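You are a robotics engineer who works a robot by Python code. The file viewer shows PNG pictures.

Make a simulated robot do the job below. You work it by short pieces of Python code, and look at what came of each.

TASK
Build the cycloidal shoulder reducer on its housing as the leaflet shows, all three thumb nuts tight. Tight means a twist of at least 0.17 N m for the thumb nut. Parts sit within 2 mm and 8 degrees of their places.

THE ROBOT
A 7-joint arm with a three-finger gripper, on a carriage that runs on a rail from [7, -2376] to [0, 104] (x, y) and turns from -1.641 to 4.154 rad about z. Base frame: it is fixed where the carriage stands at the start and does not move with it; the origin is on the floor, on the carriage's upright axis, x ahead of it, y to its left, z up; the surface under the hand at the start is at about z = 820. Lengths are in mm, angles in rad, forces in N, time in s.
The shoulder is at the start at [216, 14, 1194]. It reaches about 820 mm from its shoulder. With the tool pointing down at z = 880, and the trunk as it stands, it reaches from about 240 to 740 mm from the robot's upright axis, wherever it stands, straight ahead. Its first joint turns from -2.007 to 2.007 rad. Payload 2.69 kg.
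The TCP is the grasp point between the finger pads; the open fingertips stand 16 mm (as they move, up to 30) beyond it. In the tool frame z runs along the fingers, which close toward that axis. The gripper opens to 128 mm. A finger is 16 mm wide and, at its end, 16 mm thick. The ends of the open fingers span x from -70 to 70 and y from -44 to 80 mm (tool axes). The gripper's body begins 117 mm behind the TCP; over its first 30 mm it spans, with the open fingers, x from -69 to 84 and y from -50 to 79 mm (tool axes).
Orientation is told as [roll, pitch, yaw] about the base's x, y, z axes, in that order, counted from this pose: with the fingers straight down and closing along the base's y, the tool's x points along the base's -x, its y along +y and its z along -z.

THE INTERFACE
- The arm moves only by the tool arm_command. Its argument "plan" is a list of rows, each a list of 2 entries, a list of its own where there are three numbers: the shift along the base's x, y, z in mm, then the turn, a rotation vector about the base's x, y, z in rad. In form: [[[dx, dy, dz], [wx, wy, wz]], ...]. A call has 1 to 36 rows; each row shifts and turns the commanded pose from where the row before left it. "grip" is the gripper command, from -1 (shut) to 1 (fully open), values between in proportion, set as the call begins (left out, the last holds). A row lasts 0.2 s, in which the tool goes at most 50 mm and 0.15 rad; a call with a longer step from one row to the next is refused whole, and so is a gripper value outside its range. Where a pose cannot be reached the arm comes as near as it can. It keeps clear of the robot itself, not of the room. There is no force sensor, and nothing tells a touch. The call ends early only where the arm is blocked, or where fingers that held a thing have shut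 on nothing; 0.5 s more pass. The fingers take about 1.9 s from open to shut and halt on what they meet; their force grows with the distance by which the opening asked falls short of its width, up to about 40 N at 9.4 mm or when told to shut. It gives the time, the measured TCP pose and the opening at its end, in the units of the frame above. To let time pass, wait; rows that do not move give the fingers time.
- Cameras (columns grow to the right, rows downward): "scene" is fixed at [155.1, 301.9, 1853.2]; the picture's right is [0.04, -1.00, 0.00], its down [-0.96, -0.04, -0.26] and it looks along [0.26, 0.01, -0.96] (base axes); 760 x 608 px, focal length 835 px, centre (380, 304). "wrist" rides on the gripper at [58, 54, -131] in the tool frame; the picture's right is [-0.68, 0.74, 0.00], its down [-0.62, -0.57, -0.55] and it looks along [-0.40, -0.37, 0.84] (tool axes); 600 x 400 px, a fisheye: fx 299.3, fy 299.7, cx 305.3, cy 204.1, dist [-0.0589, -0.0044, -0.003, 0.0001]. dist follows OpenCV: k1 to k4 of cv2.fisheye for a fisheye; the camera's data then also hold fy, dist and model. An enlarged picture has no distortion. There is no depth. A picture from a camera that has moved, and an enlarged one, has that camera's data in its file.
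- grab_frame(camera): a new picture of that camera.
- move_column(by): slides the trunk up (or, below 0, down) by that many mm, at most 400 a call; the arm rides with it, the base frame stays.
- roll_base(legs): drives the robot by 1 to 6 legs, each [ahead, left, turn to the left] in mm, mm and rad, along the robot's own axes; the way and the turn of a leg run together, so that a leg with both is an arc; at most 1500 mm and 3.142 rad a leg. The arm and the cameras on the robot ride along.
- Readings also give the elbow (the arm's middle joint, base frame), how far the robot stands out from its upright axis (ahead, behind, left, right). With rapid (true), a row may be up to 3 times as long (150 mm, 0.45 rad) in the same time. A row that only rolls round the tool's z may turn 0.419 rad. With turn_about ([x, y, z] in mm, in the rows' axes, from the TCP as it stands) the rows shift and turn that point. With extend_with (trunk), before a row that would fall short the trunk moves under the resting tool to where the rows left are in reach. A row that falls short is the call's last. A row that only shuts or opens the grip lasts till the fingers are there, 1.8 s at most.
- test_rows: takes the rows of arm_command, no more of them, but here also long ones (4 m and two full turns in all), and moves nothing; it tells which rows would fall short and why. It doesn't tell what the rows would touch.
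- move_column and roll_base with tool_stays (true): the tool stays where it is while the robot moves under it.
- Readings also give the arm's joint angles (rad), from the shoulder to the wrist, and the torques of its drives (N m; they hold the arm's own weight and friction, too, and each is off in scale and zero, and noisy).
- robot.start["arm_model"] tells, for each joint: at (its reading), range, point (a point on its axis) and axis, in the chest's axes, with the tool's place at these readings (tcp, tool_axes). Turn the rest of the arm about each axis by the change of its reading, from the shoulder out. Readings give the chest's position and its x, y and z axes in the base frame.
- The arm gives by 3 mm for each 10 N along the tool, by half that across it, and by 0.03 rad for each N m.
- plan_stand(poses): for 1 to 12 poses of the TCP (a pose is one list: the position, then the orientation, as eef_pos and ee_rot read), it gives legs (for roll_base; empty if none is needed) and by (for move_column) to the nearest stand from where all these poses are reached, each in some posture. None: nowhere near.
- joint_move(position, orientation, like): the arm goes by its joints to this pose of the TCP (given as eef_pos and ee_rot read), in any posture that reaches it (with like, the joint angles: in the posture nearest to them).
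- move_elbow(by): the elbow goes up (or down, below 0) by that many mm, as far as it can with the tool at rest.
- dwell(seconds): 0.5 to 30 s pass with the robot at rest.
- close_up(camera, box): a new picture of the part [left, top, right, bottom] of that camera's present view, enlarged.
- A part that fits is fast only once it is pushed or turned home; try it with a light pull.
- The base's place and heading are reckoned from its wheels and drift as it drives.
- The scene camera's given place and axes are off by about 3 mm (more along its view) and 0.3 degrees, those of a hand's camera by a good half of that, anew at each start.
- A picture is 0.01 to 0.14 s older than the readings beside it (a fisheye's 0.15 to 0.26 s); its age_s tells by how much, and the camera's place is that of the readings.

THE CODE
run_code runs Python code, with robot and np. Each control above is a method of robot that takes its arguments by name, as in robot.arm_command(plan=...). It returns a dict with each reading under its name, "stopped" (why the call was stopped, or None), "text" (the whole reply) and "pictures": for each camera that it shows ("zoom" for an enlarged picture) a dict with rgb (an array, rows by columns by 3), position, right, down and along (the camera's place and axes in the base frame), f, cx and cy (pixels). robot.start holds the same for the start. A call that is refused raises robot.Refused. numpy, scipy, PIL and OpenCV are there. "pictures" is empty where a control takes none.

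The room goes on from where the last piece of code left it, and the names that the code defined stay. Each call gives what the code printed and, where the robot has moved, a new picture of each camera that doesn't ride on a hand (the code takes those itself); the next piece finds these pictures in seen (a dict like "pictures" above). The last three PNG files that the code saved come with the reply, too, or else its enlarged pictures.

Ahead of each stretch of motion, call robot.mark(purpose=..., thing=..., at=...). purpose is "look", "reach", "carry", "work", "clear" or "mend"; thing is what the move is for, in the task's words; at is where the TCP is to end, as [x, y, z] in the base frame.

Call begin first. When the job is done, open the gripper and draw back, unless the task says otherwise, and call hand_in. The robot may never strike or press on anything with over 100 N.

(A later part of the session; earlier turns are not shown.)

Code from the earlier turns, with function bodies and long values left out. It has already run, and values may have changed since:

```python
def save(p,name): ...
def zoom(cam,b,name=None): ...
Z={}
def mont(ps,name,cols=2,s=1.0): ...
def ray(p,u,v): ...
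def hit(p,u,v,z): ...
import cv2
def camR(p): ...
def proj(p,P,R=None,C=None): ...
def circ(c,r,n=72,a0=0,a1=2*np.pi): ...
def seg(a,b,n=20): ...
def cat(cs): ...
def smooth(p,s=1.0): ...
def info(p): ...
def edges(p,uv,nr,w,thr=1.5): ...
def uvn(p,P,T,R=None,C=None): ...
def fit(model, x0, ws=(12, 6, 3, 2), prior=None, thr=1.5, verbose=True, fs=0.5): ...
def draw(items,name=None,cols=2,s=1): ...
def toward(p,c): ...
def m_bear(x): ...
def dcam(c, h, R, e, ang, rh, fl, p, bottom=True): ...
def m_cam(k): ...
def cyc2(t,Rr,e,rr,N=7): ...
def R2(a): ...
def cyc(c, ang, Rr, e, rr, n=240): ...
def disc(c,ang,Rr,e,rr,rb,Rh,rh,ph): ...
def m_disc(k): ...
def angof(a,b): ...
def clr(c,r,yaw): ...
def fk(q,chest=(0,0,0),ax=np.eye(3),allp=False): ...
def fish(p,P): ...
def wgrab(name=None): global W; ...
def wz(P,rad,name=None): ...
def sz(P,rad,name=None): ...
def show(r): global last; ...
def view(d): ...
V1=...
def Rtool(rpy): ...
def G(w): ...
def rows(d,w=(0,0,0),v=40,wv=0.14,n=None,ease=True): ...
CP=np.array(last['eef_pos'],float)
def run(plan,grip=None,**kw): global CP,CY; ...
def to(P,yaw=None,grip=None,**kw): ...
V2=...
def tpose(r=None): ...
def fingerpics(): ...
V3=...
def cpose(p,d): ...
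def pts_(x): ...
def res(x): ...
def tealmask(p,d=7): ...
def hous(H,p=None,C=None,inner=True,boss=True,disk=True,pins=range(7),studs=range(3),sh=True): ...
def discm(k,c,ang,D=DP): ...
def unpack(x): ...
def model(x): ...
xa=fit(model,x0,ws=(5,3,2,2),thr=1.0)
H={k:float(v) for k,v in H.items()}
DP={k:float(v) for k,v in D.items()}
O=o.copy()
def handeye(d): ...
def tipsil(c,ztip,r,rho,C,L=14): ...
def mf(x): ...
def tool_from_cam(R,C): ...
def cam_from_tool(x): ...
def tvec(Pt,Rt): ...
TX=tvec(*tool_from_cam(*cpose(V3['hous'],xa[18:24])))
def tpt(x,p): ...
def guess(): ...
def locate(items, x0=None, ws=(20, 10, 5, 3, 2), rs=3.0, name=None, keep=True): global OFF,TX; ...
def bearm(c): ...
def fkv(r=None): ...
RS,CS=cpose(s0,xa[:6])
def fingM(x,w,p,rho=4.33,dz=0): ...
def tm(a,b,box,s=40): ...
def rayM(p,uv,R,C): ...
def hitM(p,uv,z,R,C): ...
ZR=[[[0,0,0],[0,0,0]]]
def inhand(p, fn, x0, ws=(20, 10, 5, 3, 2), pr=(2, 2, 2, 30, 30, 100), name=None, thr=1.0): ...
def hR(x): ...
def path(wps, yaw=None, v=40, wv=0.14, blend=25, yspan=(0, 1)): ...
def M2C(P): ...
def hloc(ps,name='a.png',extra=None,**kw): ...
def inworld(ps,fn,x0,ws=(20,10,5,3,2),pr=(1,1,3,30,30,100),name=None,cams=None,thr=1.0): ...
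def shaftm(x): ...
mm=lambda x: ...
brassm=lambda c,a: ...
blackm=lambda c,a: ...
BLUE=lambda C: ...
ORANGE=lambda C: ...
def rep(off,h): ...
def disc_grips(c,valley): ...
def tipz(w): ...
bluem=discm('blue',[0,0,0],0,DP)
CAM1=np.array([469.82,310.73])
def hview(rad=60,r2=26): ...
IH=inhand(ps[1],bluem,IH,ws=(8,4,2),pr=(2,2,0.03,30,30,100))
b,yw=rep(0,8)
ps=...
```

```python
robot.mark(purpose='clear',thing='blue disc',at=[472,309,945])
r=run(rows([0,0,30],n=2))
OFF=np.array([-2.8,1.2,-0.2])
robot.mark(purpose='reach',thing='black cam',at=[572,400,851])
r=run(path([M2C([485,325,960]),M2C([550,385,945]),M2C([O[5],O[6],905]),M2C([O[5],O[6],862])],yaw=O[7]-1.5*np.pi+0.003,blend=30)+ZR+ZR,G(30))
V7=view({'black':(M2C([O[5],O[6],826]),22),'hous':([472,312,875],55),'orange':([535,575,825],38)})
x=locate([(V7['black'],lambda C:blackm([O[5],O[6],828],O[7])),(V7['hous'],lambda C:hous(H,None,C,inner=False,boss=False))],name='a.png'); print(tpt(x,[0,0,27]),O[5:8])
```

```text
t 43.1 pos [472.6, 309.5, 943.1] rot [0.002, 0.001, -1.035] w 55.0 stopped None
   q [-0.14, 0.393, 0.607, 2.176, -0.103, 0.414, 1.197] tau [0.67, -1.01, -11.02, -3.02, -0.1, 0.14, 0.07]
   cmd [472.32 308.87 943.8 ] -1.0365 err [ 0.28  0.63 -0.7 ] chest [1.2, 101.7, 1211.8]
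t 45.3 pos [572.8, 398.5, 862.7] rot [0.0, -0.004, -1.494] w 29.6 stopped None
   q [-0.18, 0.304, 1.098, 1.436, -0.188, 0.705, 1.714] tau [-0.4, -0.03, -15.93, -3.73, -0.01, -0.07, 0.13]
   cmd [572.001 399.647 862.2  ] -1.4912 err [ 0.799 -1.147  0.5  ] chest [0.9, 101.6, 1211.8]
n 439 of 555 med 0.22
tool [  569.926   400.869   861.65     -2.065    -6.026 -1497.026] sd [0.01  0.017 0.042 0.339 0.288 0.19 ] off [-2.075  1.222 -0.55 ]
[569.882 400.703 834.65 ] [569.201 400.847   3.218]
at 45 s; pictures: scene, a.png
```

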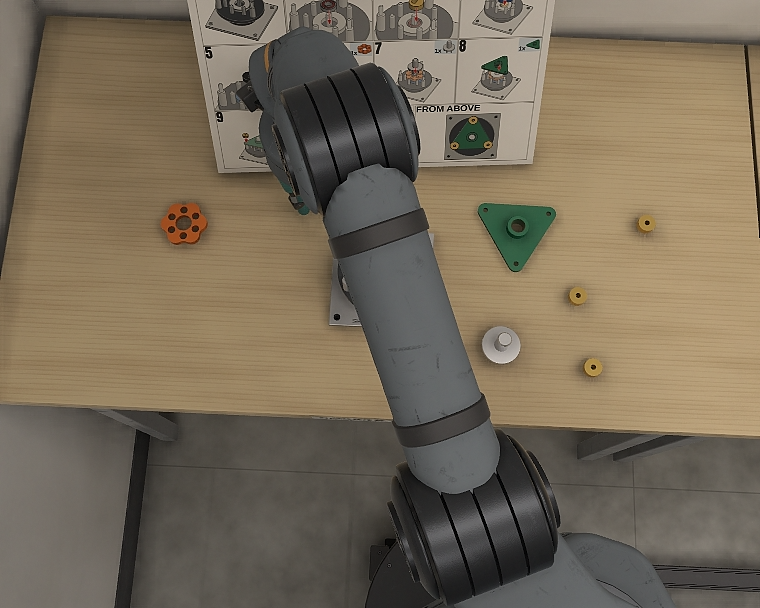

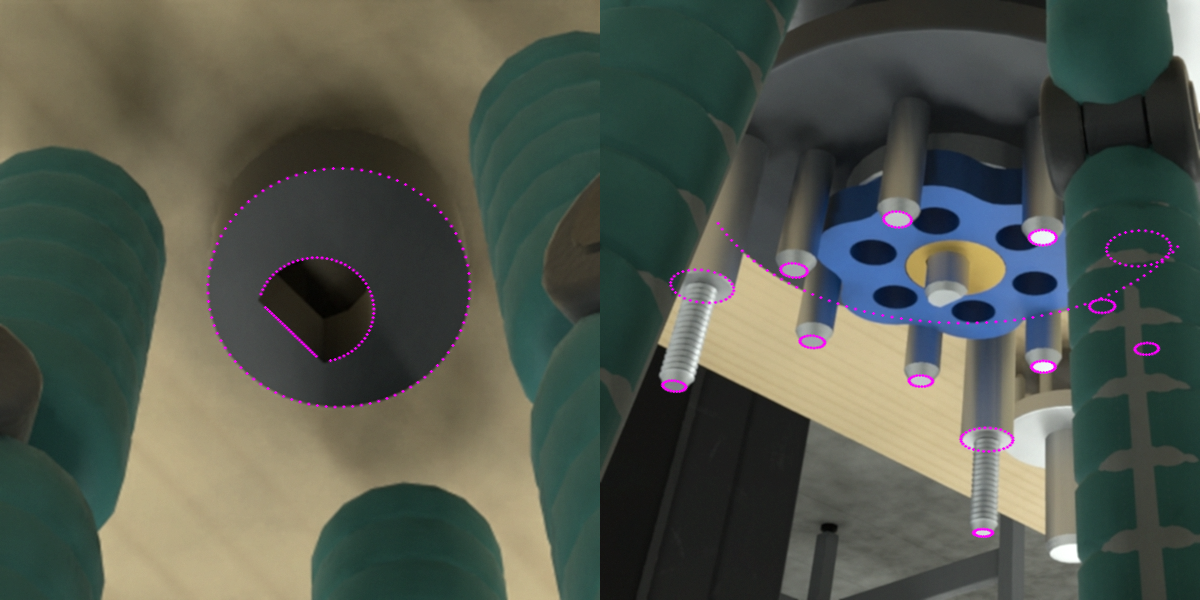

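```python
V7['stud']=wz([520,312,897],14); V7['out']=wz([386,162,838],32); V7['T']=TX.copy(); mont([V7['stud'],V7['out']],'c.png')
d=np.array([O[5],O[6],824.2])-tpt(TX,[0,0,27.0])
r=run(rows([d[0],d[1],-5],n=1)+rows([0,0,d[2]+5],n=2))
r=run(ZR,G(15))
assert 18<r['grip_width']<22
robot.mark(purpose='carry',thing='black cam',at=[473,314,907])
OFF=np.array([-2.7,1.4,-0.2])
r=run(path([CP+[-5,-3,105],M2C([470,315.5,958]),M2C([470,315.5,917.5])],yaw=0.004,yspan=(0.04,0.92),v=36,blend=30)+ZR+ZR)
ps=hview(); x=hloc(ps,inner=False,boss=False,disk=False); IH=inhand(ps[1],blackm([0,0,0],0),[0,0,23.2,0,0,-1571],name='b.png',thr=0.6); rep(2.5,8)
```

```text
t 46.2 pos [572.3, 401.1, 851.2] rot [0.001, -0.004, -1.494] w 29.6 stopped None
   q [-0.182, 0.304, 1.127, 1.422, -0.183, 0.688, 1.721] tau [0.15, -0.71, -15.89, -3.62, 0.0, -0.02, 0.12]
   cmd [571.32 399.79 851.75] -1.4912 err [ 0.98  1.31 -0.55] chest [1.2, 101.8, 1211.8]
t 46.9 pos [572.0, 401.0, 851.2] rot [0.001, -0.004, -1.494] w 20.8 stopped None
   q [-0.182, 0.304, 1.127, 1.424, -0.183, 0.686, 1.721] tau [-0.02, -0.8, -16.04, -3.76, -0.05, 0.01, 0.11]
   cmd [571.32 399.79 851.75] -1.4912 err [ 0.68  1.21 -0.55] chest [1.0, 101.7, 1211.8]
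t 50.5 pos [472.6, 314.5, 917.1] rot [-0.001, 0.002, 0.002] w 20.8 stopped None
   q [0.012, 0.15, 0.686, 2.192, -0.079, 0.307, 0.278] tau [-0.09, -0.54, -11.45, -2.48, -0.09, -0.05, 0.16]
   cmd [472.7 314.1 917.7] 0.004 err [-0.1  0.4 -0.6] chest [0.9, 101.7, 1211.8]
n 219 of 330 med 0.2
tool [469.842 315.864 917.172  -3.634   2.247   0.946] sd [0.024 0.022 0.061 0.63  0.589 0.357] off [-2.858  1.764 -0.528]
n 238 of 660 med 0.2
tool [469.865 315.854 917.165  -3.736   1.849   0.794] sd [0.023 0.021 0.059 0.626 0.582 0.345] off [-2.835  1.754 -0.535]
n 110 of 165 med 0.19
inhand [   -0.045    -0.025    22.844     5.25     10.765 -1542.513] sd [0.115 0.107 0.314 4.654 4.906 4.697]
top [469.868 315.743 894.322] bottom [469.84  313.257 886.318] normal [ 0.013 -0.002  1.   ] yaw -88.34
at 50 s; pictures: scene, c.png, a.png, b.png
```

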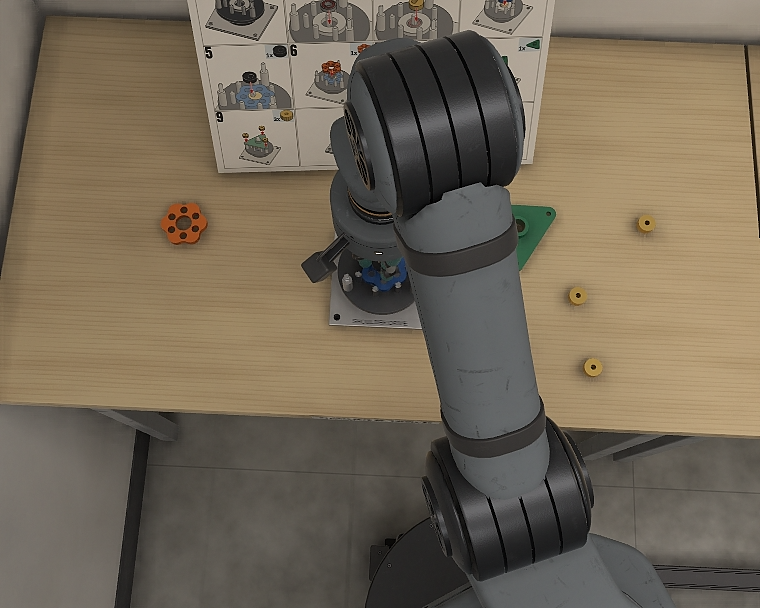

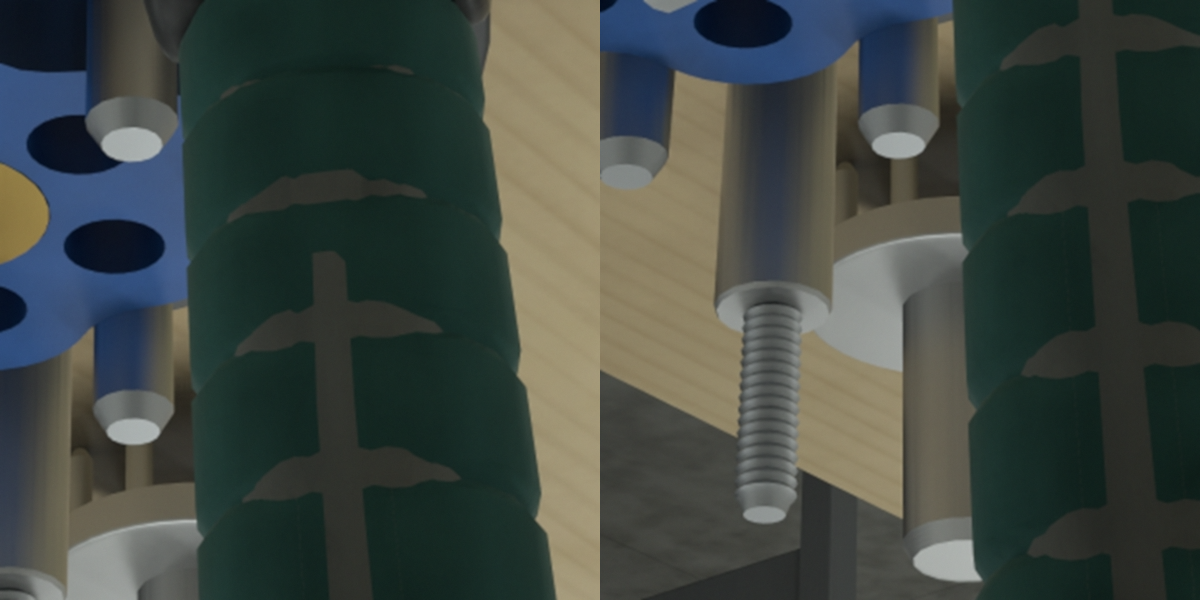

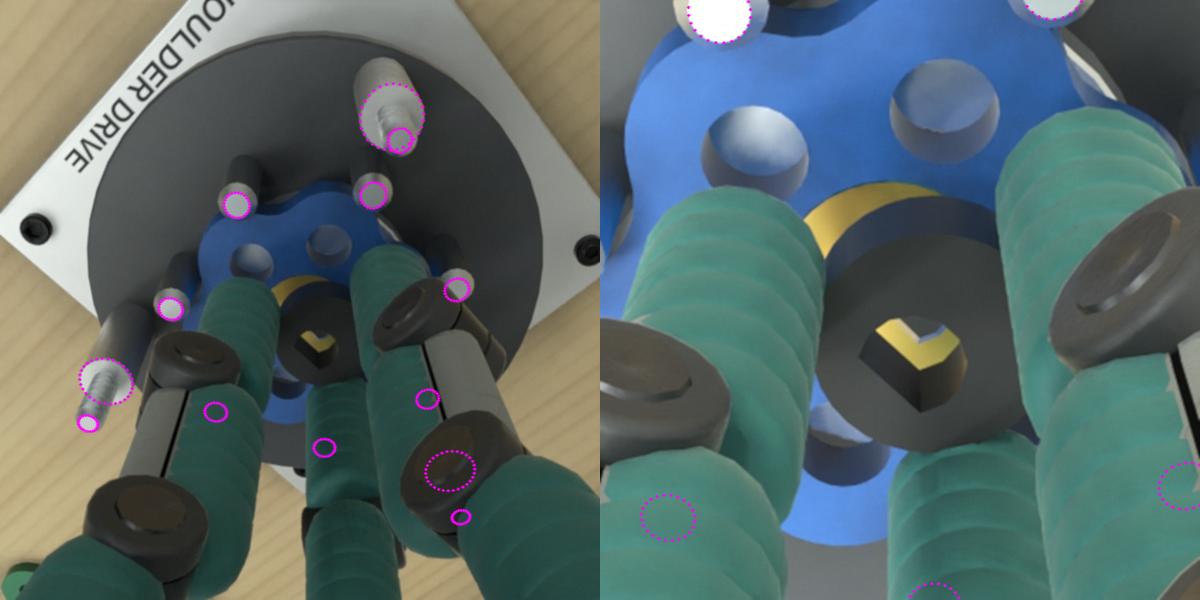

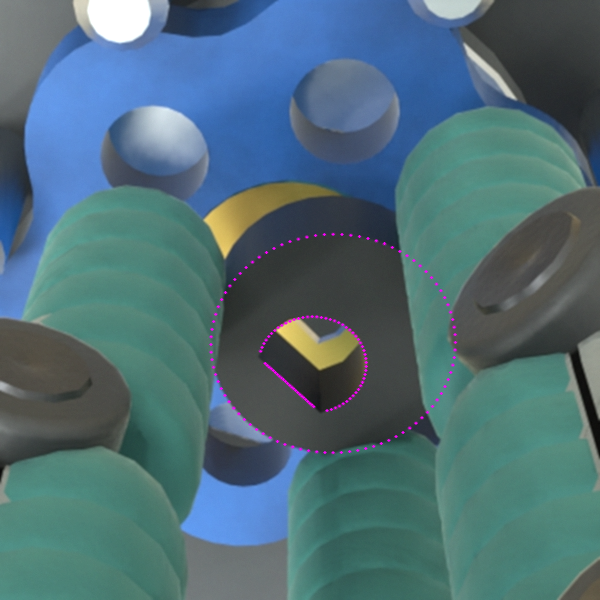

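```python
r=run(rows([0.17,-0.25,-3],[0,0,-0.027],n=1)+rows([0,0,-8.3],n=4)+ZR+ZR)
ps=hview(); x=hloc(ps,inner=False,boss=False,disk=False); IH=inhand(ps[1],blackm([0,0,0],0),IH,ws=(8,4,2),thr=0.6); rep(2.5,8)
```

```text
t 51.9 pos [472.1, 314.4, 905.4] rot [-0.001, 0.003, -0.022] w 20.8 stopped None
   q [0.007, 0.161, 0.726, 2.187, -0.068, 0.265, 0.311] tau [0.1, -0.79, -11.11, -1.86, -0.1, 0.18, 0.09]
   cmd [472.87 313.85 906.4 ] -0.023 err [-0.77  0.55 -1.  ] chest [0.9, 101.6, 1211.9]
n 207 of 330 med 0.23
tool [470.054 315.5   905.989  -2.906   2.037 -25.024] sd [0.023 0.021 0.061 0.629 0.605 0.371] off [-2.816  1.65  -0.411]
n 248 of 660 med 0.26
tool [470.105 315.489 905.996  -2.84    1.51  -25.218] sd [0.019 0.017 0.054 0.612 0.606 0.357] off [-2.765  1.639 -0.404]
n 111 of 165 med 0.23
inhand [   -0.089    -0.085    22.978     6.584     5.768 -1538.235] sd [0.119 0.113 0.329 4.854 5.052 4.804]
top [470.155 315.338 883.019] bottom [470.116 312.87  875.009] normal [ 0.007 -0.004  1.   ] yaw -89.58
at 52 s; pictures: scene, a.png
```

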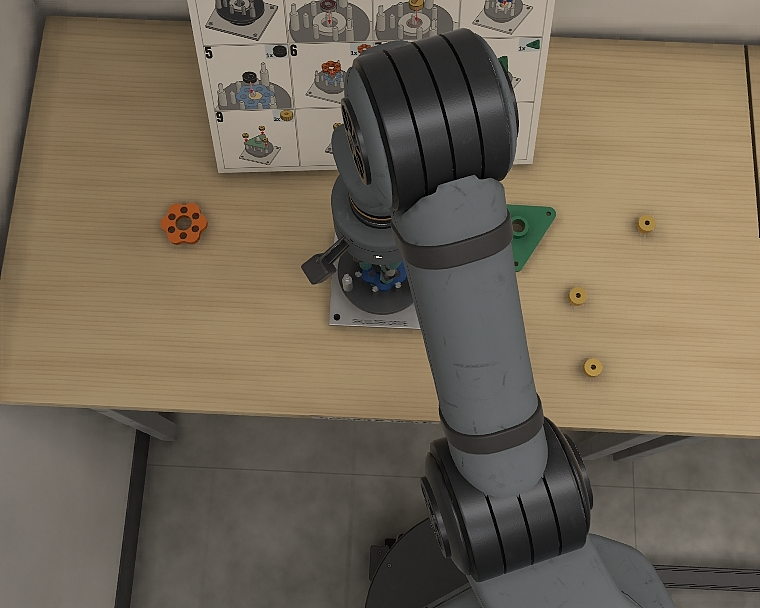

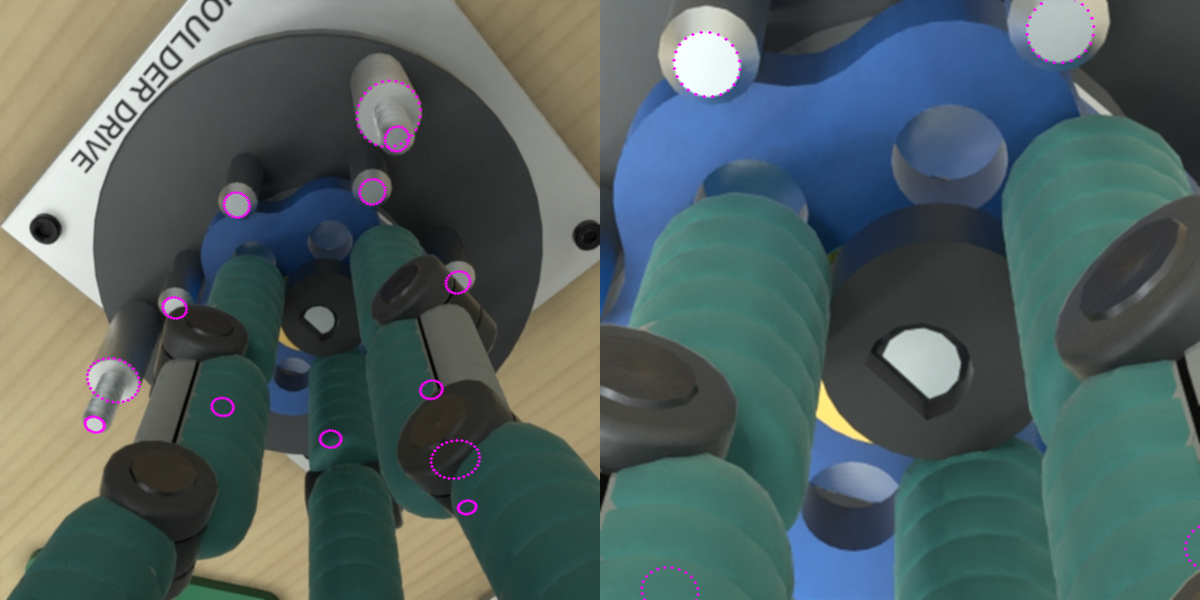

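```python
robot.mark(purpose='clear',thing='black cam',at=[473,314,945])
r=run(ZR,G(25.5))
r=run(rows([0,0,10],n=1)+rows([0,0,28],n=2))
OFF=np.array([-2.7,1.2,-0.4])
robot.mark(purpose='reach',thing='orange disc',at=[535,575,854])
pl=path([M2C([478,345,962]),M2C([O[14],O[15],920]),M2C([O[14],O[15],864])],yaw=O[16]-np.pi/6+0.003,blend=45)+ZR+ZR
t=robot.test_rows(plan=pl+rows([0,0,-12],n=1))['text']; print(t); assert 'every row' in t
r=run(pl,G(60))
V8=view({'orange':(M2C([O[14],O[15],826]),42),'hous':([472,312,875],55)})
x=locate([(V8['orange'],ORANGE)],name='a.png'); print(tpt(x,[0,0,27]),O[14:17],O[16]-np.pi/6)
sh3=sz([474,312,875],36,'b.png')
```

```text
t 52.5 pos [474.1, 314.3, 904.7] rot [-0.001, 0.003, -0.022] w 25.7 stopped None
   q [0.005, 0.161, 0.728, 2.189, -0.066, 0.262, 0.312] tau [0.27, -0.67, -11.18, -2.47, -0.08, 0.19, 0.07]
   cmd [472.87 313.85 906.4 ] -0.023 err [ 1.23  0.45 -1.7 ] chest [1.2, 101.7, 1211.8]
t 53.5 pos [472.3, 315.7, 944.9] rot [-0.001, 0.001, -0.022] w 25.7 stopped None
   q [0.012, 0.148, 0.597, 2.196, -0.101, 0.403, 0.281] tau [0.11, -0.71, -10.5, -3.05, -0.15, 0.13, 0.1]
   cmd [472.87 313.85 944.4 ] -0.023 err [-0.57  1.85  0.5 ] chest [0.9, 101.5, 1211.8]
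every row is in reach
t 56.2 pos [534.7, 574.1, 865.6] rot [-0.001, 0.0, -0.441] w 60.1 stopped None
   q [-0.244, 0.03, 1.326, 0.852, -0.309, 1.131, 0.867] tau [-0.33, -0.31, -17.74, -4.9, 0.03, -0.04, 0.15]
   cmd [535.51  574.587 864.4  ] -0.4382 err [-0.81  -0.487  1.2  ] chest [1.0, 101.6, 1211.9]
n 462 of 480 med 0.13
tool [ 532.149  575.521  864.341   -4.514   -0.524 -442.055] sd [0.023 0.02  0.041 0.594 0.599 0.345] off [-3.361  0.934 -0.059]
[532.11  575.405 837.341] [532.81  575.787   0.082] -0.4412083030044066
at 56 s; pictures: scene, a.png, b.png
```

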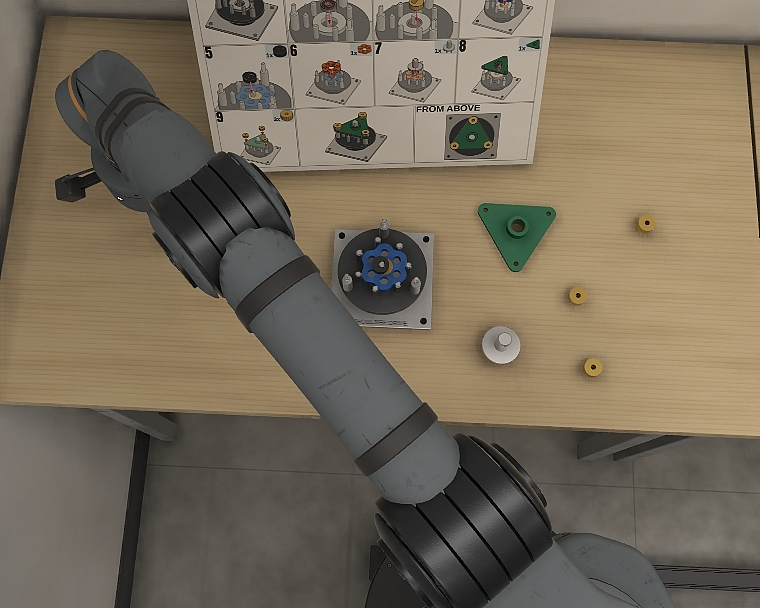

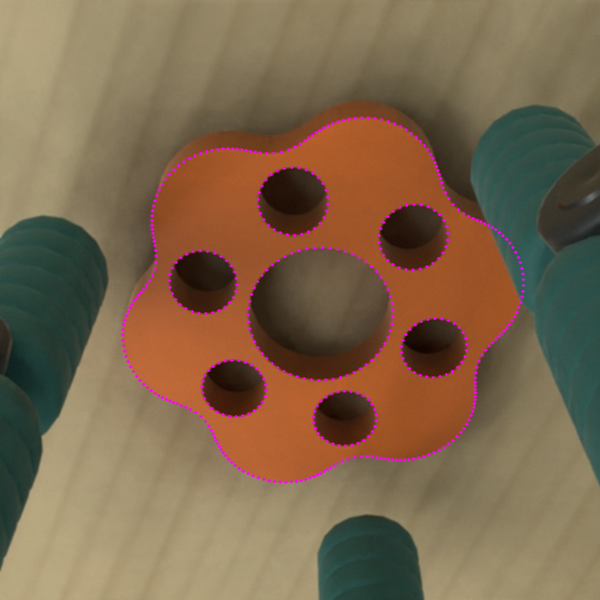

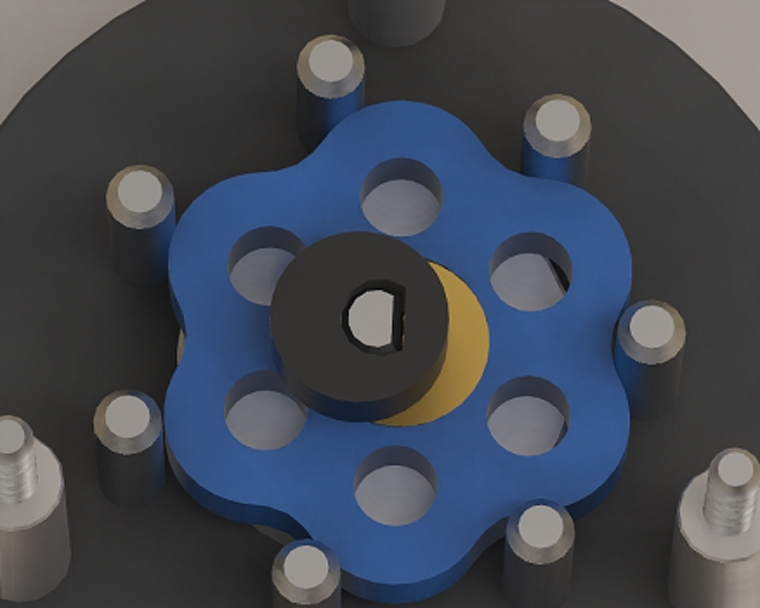

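```python
xc2=inworld(sh3,blackm([0,0,0],0),[470,315.4,883,0,0,-1571],ws=(6,4,2),pr=(1,1,0.05,1,1,50),thr=0.6)
xd1=inworld(sh3,bluem,[*CAM1,875,0,0,-500],ws=(6,4,2),pr=(1,1,0.05,1,1,50))
CAM2=xc2[:2].copy()
r=run(rows([0.7,0.38,-5],n=1)+rows([0,0,-5.8],n=2))
r=run(ZR,G(44))
assert 48<r['grip_width']<53
robot.mark(purpose='carry',thing='orange disc',at=[472.7,314,914])
OFF=np.array([-2.55,1.6,-0.3])
r=run(rows([0,0,4],n=1)+path([CP+[-5,-15,76],M2C([480,375,958]),M2C([*CAM2,958]),M2C([*CAM2,917])],yaw=-np.pi/6+0.008,v=36)+ZR+ZR)
orangem=discm('orange',[0,0,0],0,DP)
ps=hview(62,40); x=hloc(ps,inner=False,boss=False,disk=False); IH=inhand(ps[1],orangem,[0,0,25.6,0,0,520],ws=(10,6,4,2),name='b.png'); rep(0,8); print(CAM2)
```

```text
n 165 of 165 med 0.18
inworld [  469.945   315.338   883.        0.037    -0.054 -1575.661] sd [0.013 0.008 0.025 0.498 0.494 5.187]
n 442 of 480 med 0.22
inworld [ 469.786  310.663  875.011    0.118   -0.942 -499.372] sd [0.009 0.005 0.025 0.463 0.423 0.32 ]
t 57.2 pos [536.3, 575.7, 853.7] rot [-0.001, 0.0, -0.439] w 60.1 stopped None
   q [-0.243, 0.028, 1.367, 0.81, -0.309, 1.133, 0.866] tau [0.3, -0.73, -18.17, -4.54, 0.0, -0.03, 0.15]
   cmd [536.21  574.967 853.6  ] -0.4382 err [0.09  0.733 0.1  ] chest [1.2, 101.8, 1211.8]
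t 57.9 pos [536.4, 575.7, 853.7] rot [-0.001, 0.0, -0.439] w 50.7 stopped None
   q [-0.243, 0.028, 1.368, 0.808, -0.309, 1.134, 0.866] tau [-0.12, -0.62, -17.72, -5.01, -0.05, 0.05, 0.08]
   cmd [536.21  574.967 853.6  ] -0.4382 err [0.19  0.733 0.1  ] chest [1.1, 101.7, 1211.8]
t 61.3 pos [473.0, 314.7, 921.4] rot [-0.002, -0.001, -0.511] w 50.7 stopped None
   q [-0.084, 0.293, 0.679, 2.18, -0.093, 0.328, 0.75] tau [0.52, -0.47, -11.03, -2.34, -0.13, -0.03, 0.11]
   cmd [472.495 313.738 921.3  ] -0.5156 err [0.505 0.962 0.1  ] chest [1.1, 101.8, 1211.8]
n 175 of 330 med 0.32
tool [ 469.687  315.552  920.864   -4.244   -0.377 -512.655] sd [0.023 0.032 0.09  0.654 0.664 0.399] off [-2.808  1.813 -0.436]
n 288 of 660 med 0.27
tool [ 469.685  315.547  920.955   -4.112   -0.931 -512.892] sd [0.018 0.021 0.06  0.573 0.572 0.28 ] off [-2.81   1.809 -0.345]
n 397 of 480 med 0.14
inhand [ -0.087  -0.118  25.486   3.434   1.61  524.418] sd [0.02  0.018 0.056 0.982 1.038 0.416]
top [469.672 315.299 895.47 ] bottom [469.665 315.297 887.47 ] normal [0.001 0.    1.   ] yaw 0.66
[469.945 315.338]
at 61 s; pictures: scene, a.png, b.png
```

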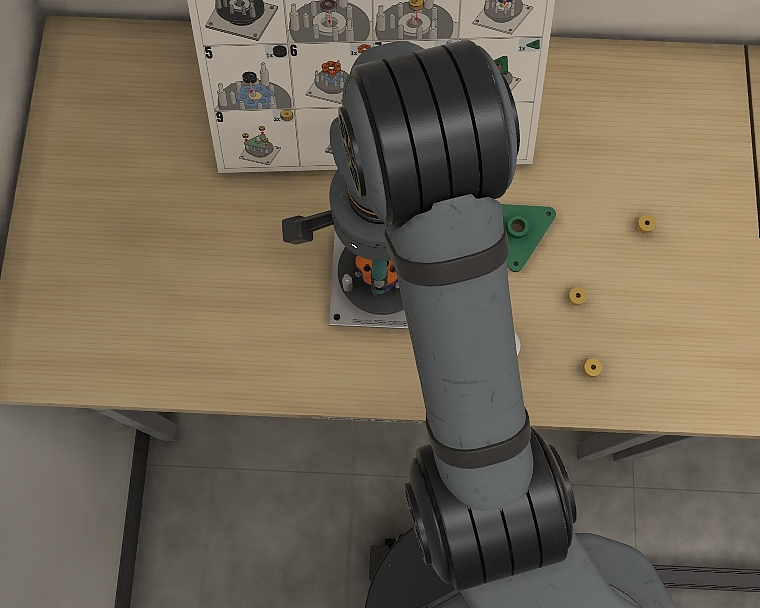

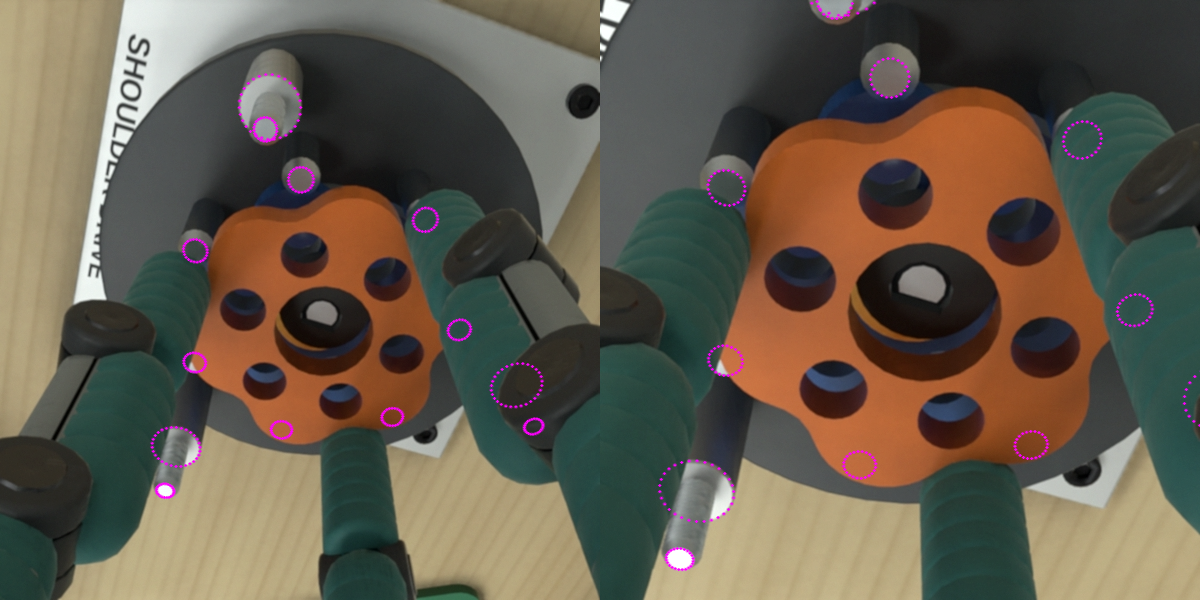

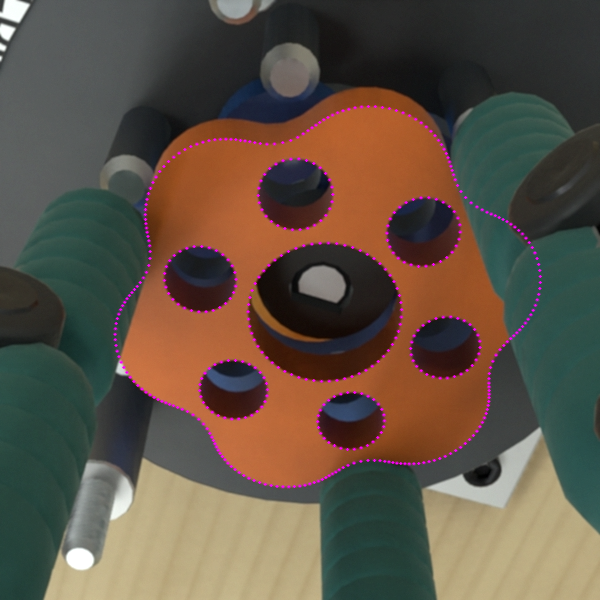

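```python
r=run(rows([0.28,0.04,-2],n=1)+rows([0,0,-1.8],n=1)+ZR+ZR)
SH=shaftm([882.39,3.556,1.56,-np.pi/2])
ps=hview(62,40); x=hloc(ps,inner=False,boss=False,disk=True,extra=SH); IH=inhand(ps[1],orangem,IH,ws=(6,4,2)); b,yw=rep(0,8); print(b[:2]-CAM2)
```

```text
t 62.2 pos [473.7, 313.8, 917.8] rot [0.0, -0.001, -0.511] w 50.7 stopped None
   q [-0.084, 0.293, 0.693, 2.176, -0.091, 0.316, 0.752] tau [-0.01, -0.58, -11.82, -2.33, -0.05, 0.07, 0.14]
   cmd [472.775 313.778 917.5  ] -0.5156 err [0.925 0.022 0.3  ] chest [1.0, 101.7, 1211.8]
n 248 of 450 med 0.34
tool [ 470.606  315.601  917.025   -3.21    -1.601 -512.993] sd [0.021 0.03  0.077 0.572 0.569 0.375] off [-2.169  1.822 -0.475]
n 450 of 900 med 0.29
tool [ 470.641  315.584  916.955   -4.366   -2.352 -512.891] sd [0.014 0.019 0.051 0.418 0.403 0.239] off [-2.134  1.806 -0.545]
n 398 of 480 med 0.16
inhand [ -0.076  -0.126  25.505   4.028   2.466 524.352] sd [0.021 0.018 0.057 1.009 1.054 0.414]
top [470.644 315.311 891.451] bottom [470.642 315.309 883.451] normal [0. 0. 1.] yaw 0.66
[ 0.696 -0.03 ]
at 62 s; pictures: scene, a.png
```

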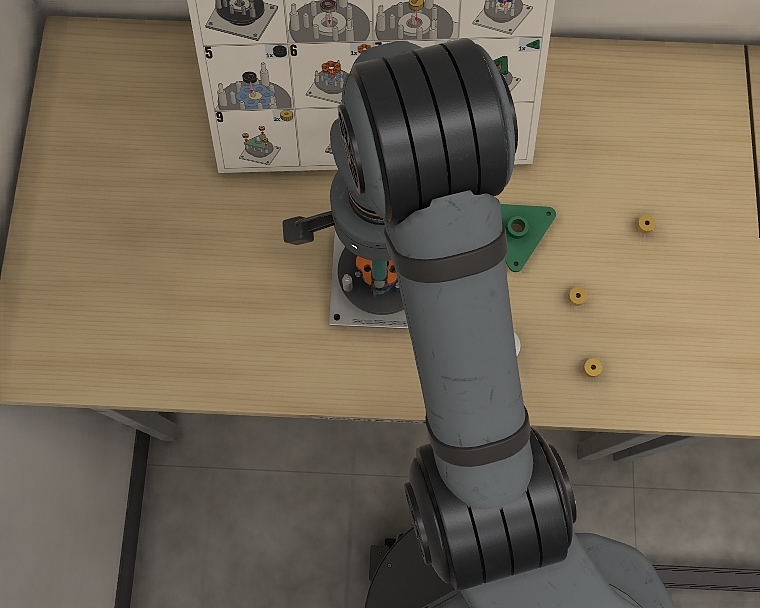

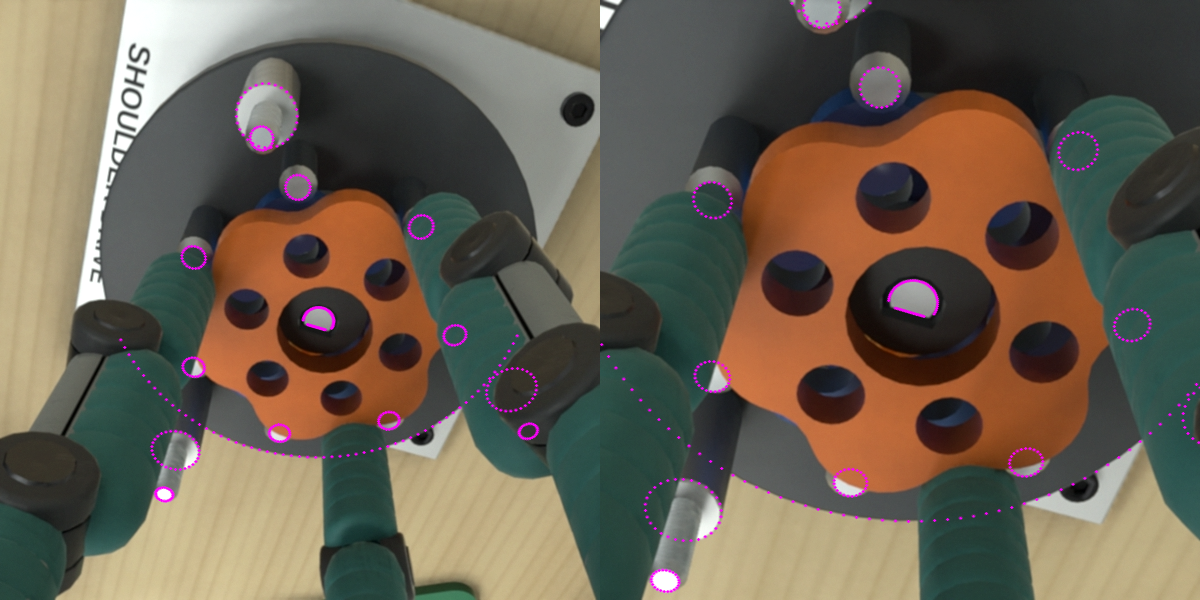

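```python
r=run(rows([-0.7,0.0,-0.3],n=1)+ZR+ZR)
ps=hview(62,40); x=hloc(ps,inner=False,boss=False,disk=True,extra=SH); IH=inhand(ps[1],orangem,IH,ws=(6,4,2)); b,yw=rep(0,8); print(b[:2]-CAM2)
```

```text
t 62.9 pos [471.9, 314.5, 917.6] rot [-0.002, -0.001, -0.511] w 50.7 stopped None
   q [-0.086, 0.295, 0.691, 2.18, -0.089, 0.312, 0.754] tau [-0.03, -0.6, -11.59, -2.83, -0.05, 0.15, 0.09]
   cmd [472.075 313.778 917.2  ] -0.5156 err [-0.175  0.722  0.4  ] chest [1.1, 101.7, 1211.8]
n 269 of 450 med 0.32
tool [ 469.166  315.606  917.039   -4.404   -1.786 -513.107] sd [0.02  0.029 0.075 0.541 0.563 0.342] off [-2.91   1.828 -0.161]
n 480 of 900 med 0.3
tool [ 469.186  315.573  916.943   -4.77    -2.338 -513.059] sd [0.013 0.019 0.053 0.392 0.409 0.221] off [-2.89   1.795 -0.257]
n 399 of 480 med 0.15
inhand [ -0.086  -0.12   25.493   3.553   1.871 524.381] sd [0.021 0.018 0.056 1.013 1.047 0.408]
top [469.194 315.291 891.451] bottom [469.192 315.281 883.451] normal [0.    0.001 1.   ] yaw 0.65
[-0.753 -0.058]
at 63 s; pictures: scene, a.png
```

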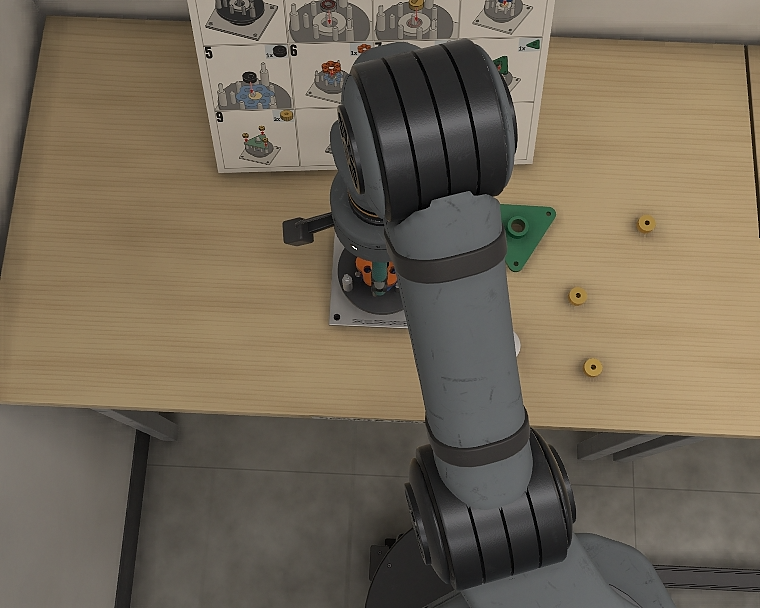

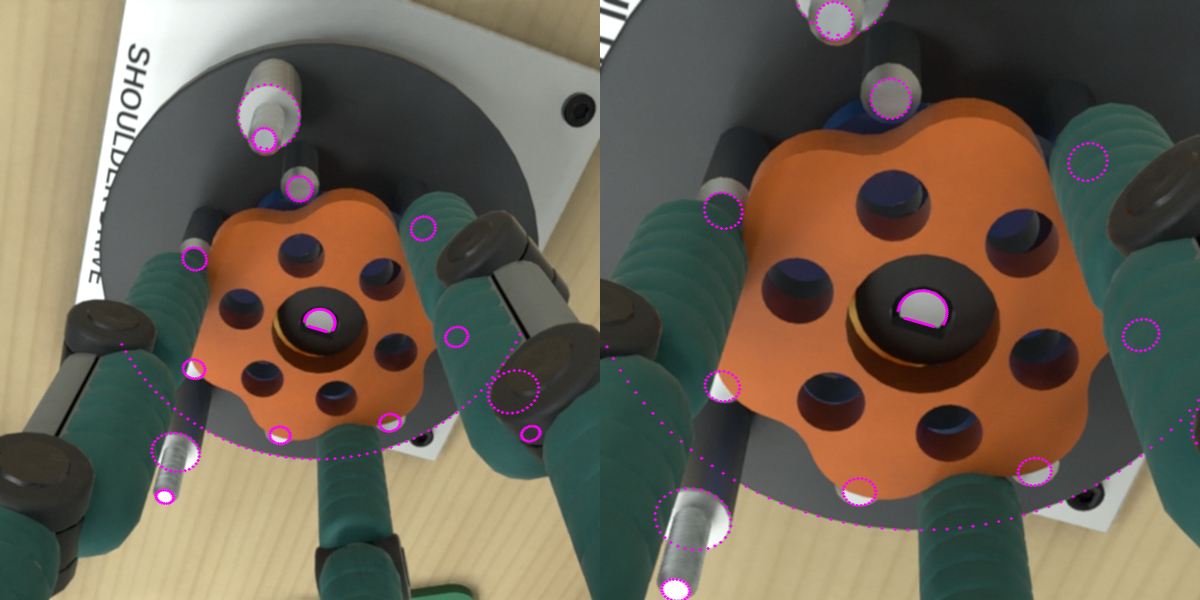

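```python
r=run(rows([0.0,0.0,-0.9],n=1)+rows([0.2,0.03,-0.8],n=1)+ZR+ZR)
ps=hview(62,40); x=hloc(ps,inner=False,boss=False,disk=True,extra=SH); IH=inhand(ps[1],orangem,IH,ws=(6,4,2)); b,yw=rep(0,8); print(b[:2]-CAM2)
```

```text
t 63.8 pos [473.0, 313.2, 915.8] rot [-0.001, -0.002, -0.512] w 50.7 stopped None
   q [-0.086, 0.295, 0.696, 2.18, -0.089, 0.307, 0.756] tau [-0.42, -0.79, -11.0, -2.1, -0.11, 0.16, 0.15]
   cmd [472.275 313.808 915.5  ] -0.5156 err [ 0.725 -0.608  0.3  ] chest [1.2, 101.7, 1211.8]
n 258 of 450 med 0.3
tool [ 469.488  315.516  915.562   -3.987   -2.411 -513.466] sd [0.019 0.029 0.076 0.551 0.564 0.339] off [-2.787  1.708  0.062]
n 469 of 900 med 0.27
tool [ 469.518  315.527  915.612   -4.458   -2.985 -513.269] sd [0.013 0.018 0.049 0.402 0.403 0.221] off [-2.757  1.718  0.112]
n 403 of 480 med 0.15
inhand [ -0.091  -0.145  25.607   3.696   1.89  524.412] sd [0.02  0.018 0.055 1.006 1.033 0.409]
top [469.537 315.219 890.006] bottom [469.542 315.209 882.006] normal [-0.001  0.001  1.   ] yaw 0.64
[-0.404 -0.129]
at 64 s; pictures: scene, a.png
```

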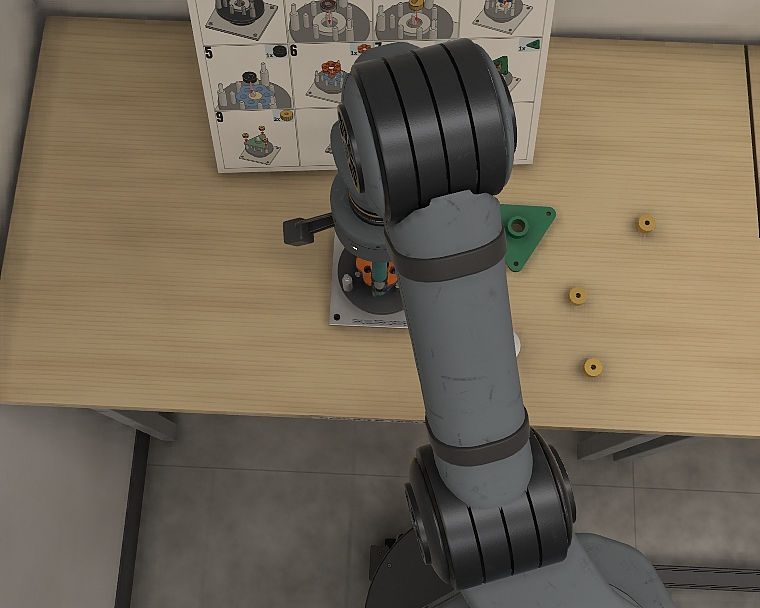

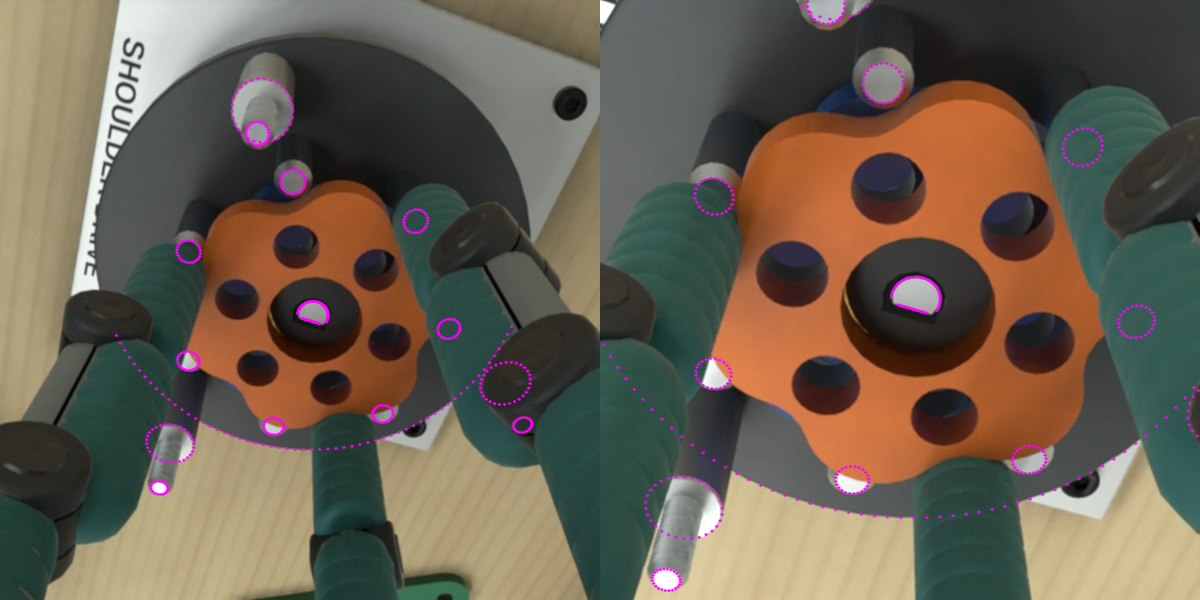

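```python
r=run(rows([0.15,0.05,-1.3],n=1)+ZR)
r=run(ZR+ZR+ZR,G(55))
ps=hview(62,40); x=hloc(ps,inner=False,boss=False,disk=True,extra=SH); xd2=inworld(ps[1],orangem,[*CAM2,883,0,0,10],ws=(12,6,3,2),name='b.png')
```

```text
t 64.4 pos [471.6, 314.2, 913.8] rot [-0.004, -0.001, -0.511] w 50.7 stopped None
   q [-0.086, 0.297, 0.703, 2.178, -0.087, 0.304, 0.756] tau [0.22, -0.58, -11.3, -2.62, -0.03, 0.11, 0.06]
   cmd [472.425 313.858 914.2  ] -0.5156 err [-0.825  0.342 -0.4  ] chest [1.1, 101.7, 1211.8]
t 65.4 pos [471.6, 314.2, 913.8] rot [-0.003, -0.002, -0.519] w 54.5 stopped None
   q [-0.087, 0.298, 0.703, 2.178, -0.087, 0.304, 0.764] tau [0.2, -0.54, -11.55, -2.28, -0.03, 0.06, 0.09]
   cmd [472.425 313.858 914.2  ] -0.5156 err [-0.825  0.342 -0.4  ] chest [1.1, 101.7, 1211.8]
n 300 of 450 med 0.25
tool [ 469.55   315.494  913.756   -5.254   -2.537 -521.717] sd [0.018 0.029 0.073 0.548 0.531 0.316] off [-2.875  1.635 -0.444]
n 561 of 900 med 0.27
tool [ 469.543  315.447  913.647   -5.439   -2.427 -521.981] sd [0.012 0.017 0.048 0.386 0.369 0.202] off [-2.882  1.589 -0.553]
n 451 of 480 med 0.12
inworld [469.718 315.594 883.142  -1.152   0.437  -7.866] sd [0.009 0.022 0.05  0.96  0.921 0.396]
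at 65 s; pictures: scene, a.png, b.png
```

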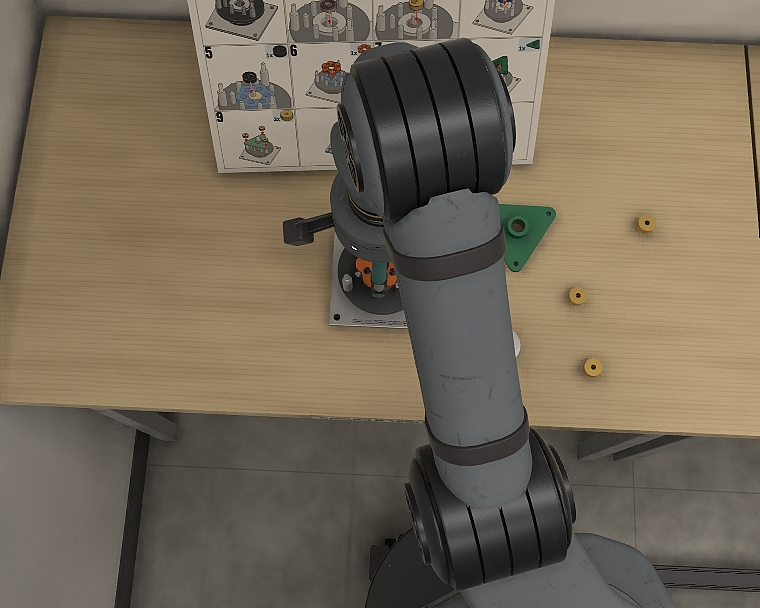

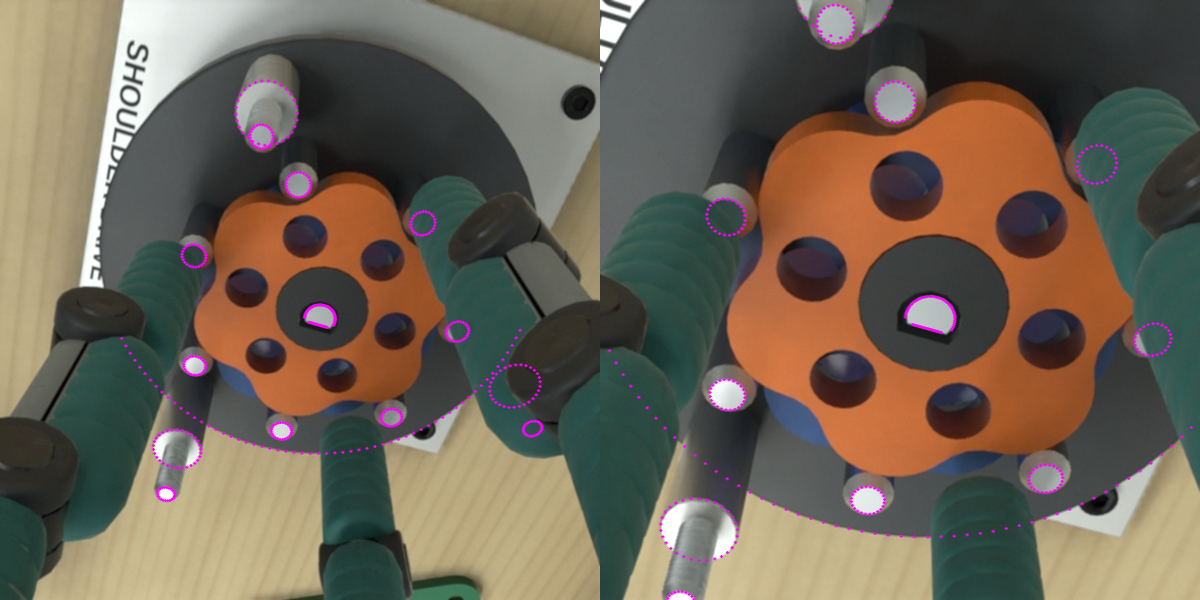

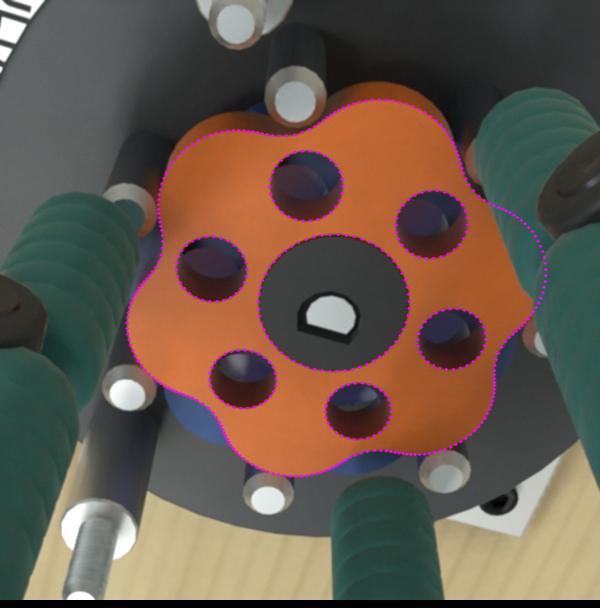

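```python
CAMS={'s':(RS,CS),1:cpose(V1['hous'],xa[6:12]),2:cpose(V2['hous'],xa[12:18]),3:cpose(V3['hous'],xa[18:24]),7:cam_from_tool(V7['T'])}
def tri(obs):
    A=np.zeros((3,3));b=np.zeros(3)
    for p,uv,k in obs:
        d=rayM(p,uv,*CAMS[k]); M=np.eye(3)-np.outer(d,d); A+=M; b+=M@CAMS[k][1]
    return np.linalg.solve(A,b)
ft=tri([(Z['out'],(422,250),'s'),(V1['out'],(245,399),1),(V2['out'],(269,379),2)]); fp=tri([(Z['out'],(382,311),'s'),(V1['out'],(356,365),1),(V2['out'],(390,360),2)]); print(ft,fp)
for p,k,uvs in [(V2['out'],2,[(453,303),(512,358),(513,409)]),(V1['out'],1,[(428,270),(504,352)]),(V3['hous'],3,[(39,42),(101,88),(114,129)])]:
    for uv in uvs:
        q=hitM(p,uv,820.3,*CAMS[k]); print(k,np.linalg.norm(q[:2]-ft[:2]).round(2),np.degrees(angof(ft,q)).round(1))
def vsil(c,r,z0,z1,C,n=12):
    a=angof(c,C); o=np.array([-np.sin(a),np.cos(a)])*r; c=np.array(c[:2])
    return cat([seg(np.r_[c+o,z0],np.r_[c+o,z1],n),seg(np.r_[c-o,z0],np.r_[c-o,z1],n)])
def mo(x):
    out=[]
    for p,k in [(Z['out'],'s'),(V1['out'],1),(V2['out'],2)]:
        C=CAMS[k][1]; a=angof(x,C)
        cs=[circ([x[0],x[1],x[2]],x[3],40),circ([x[0],x[1],x[4]],x[5],90),circ([x[0],x[1],x[6]],x[5],30,a-1,a+1)]
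        if k!='s': cs.append(vsil(x,x[7],x[4]+4,x[2]-4,C))
        out.append((p,*cat(cs),*CAMS[k]))
    return out
xo2=fit(mo,[ft[0],ft[1],ft[2],7.3,fp[2],23,fp[2]-4,8.5],ws=(6,4,2)); print(xo2)
draw(mo(xo2)[1:],'a.png');
mont([cv2.resize(V2['out']['rgb'][260:460,360:560],(600,600),interpolation=cv2.INTER_CUBIC),cv2.resize(V3['hous']['rgb'][0:180,0:180],(600,600),interpolation=cv2.INTER_CUBIC),V2['green'],V2['n1'],V2['n2'],V2['n3']],'b.png',3)
```

```text
[385.92  161.201 871.026] [385.265 161.416 840.009]
2 17.65 140.2
2 18.01 79.3
2 18.23 19.1
1 18.13 139.6
1 17.77 78.3
3 17.49 140.5
3 17.21 78.2
3 18.32 17.2
n 508 of 528 med 0.29
[385.976 160.941 870.861   7.439 839.682  23.627 839.654   8.967]
at 65 s; pictures: a.png, b.png
```

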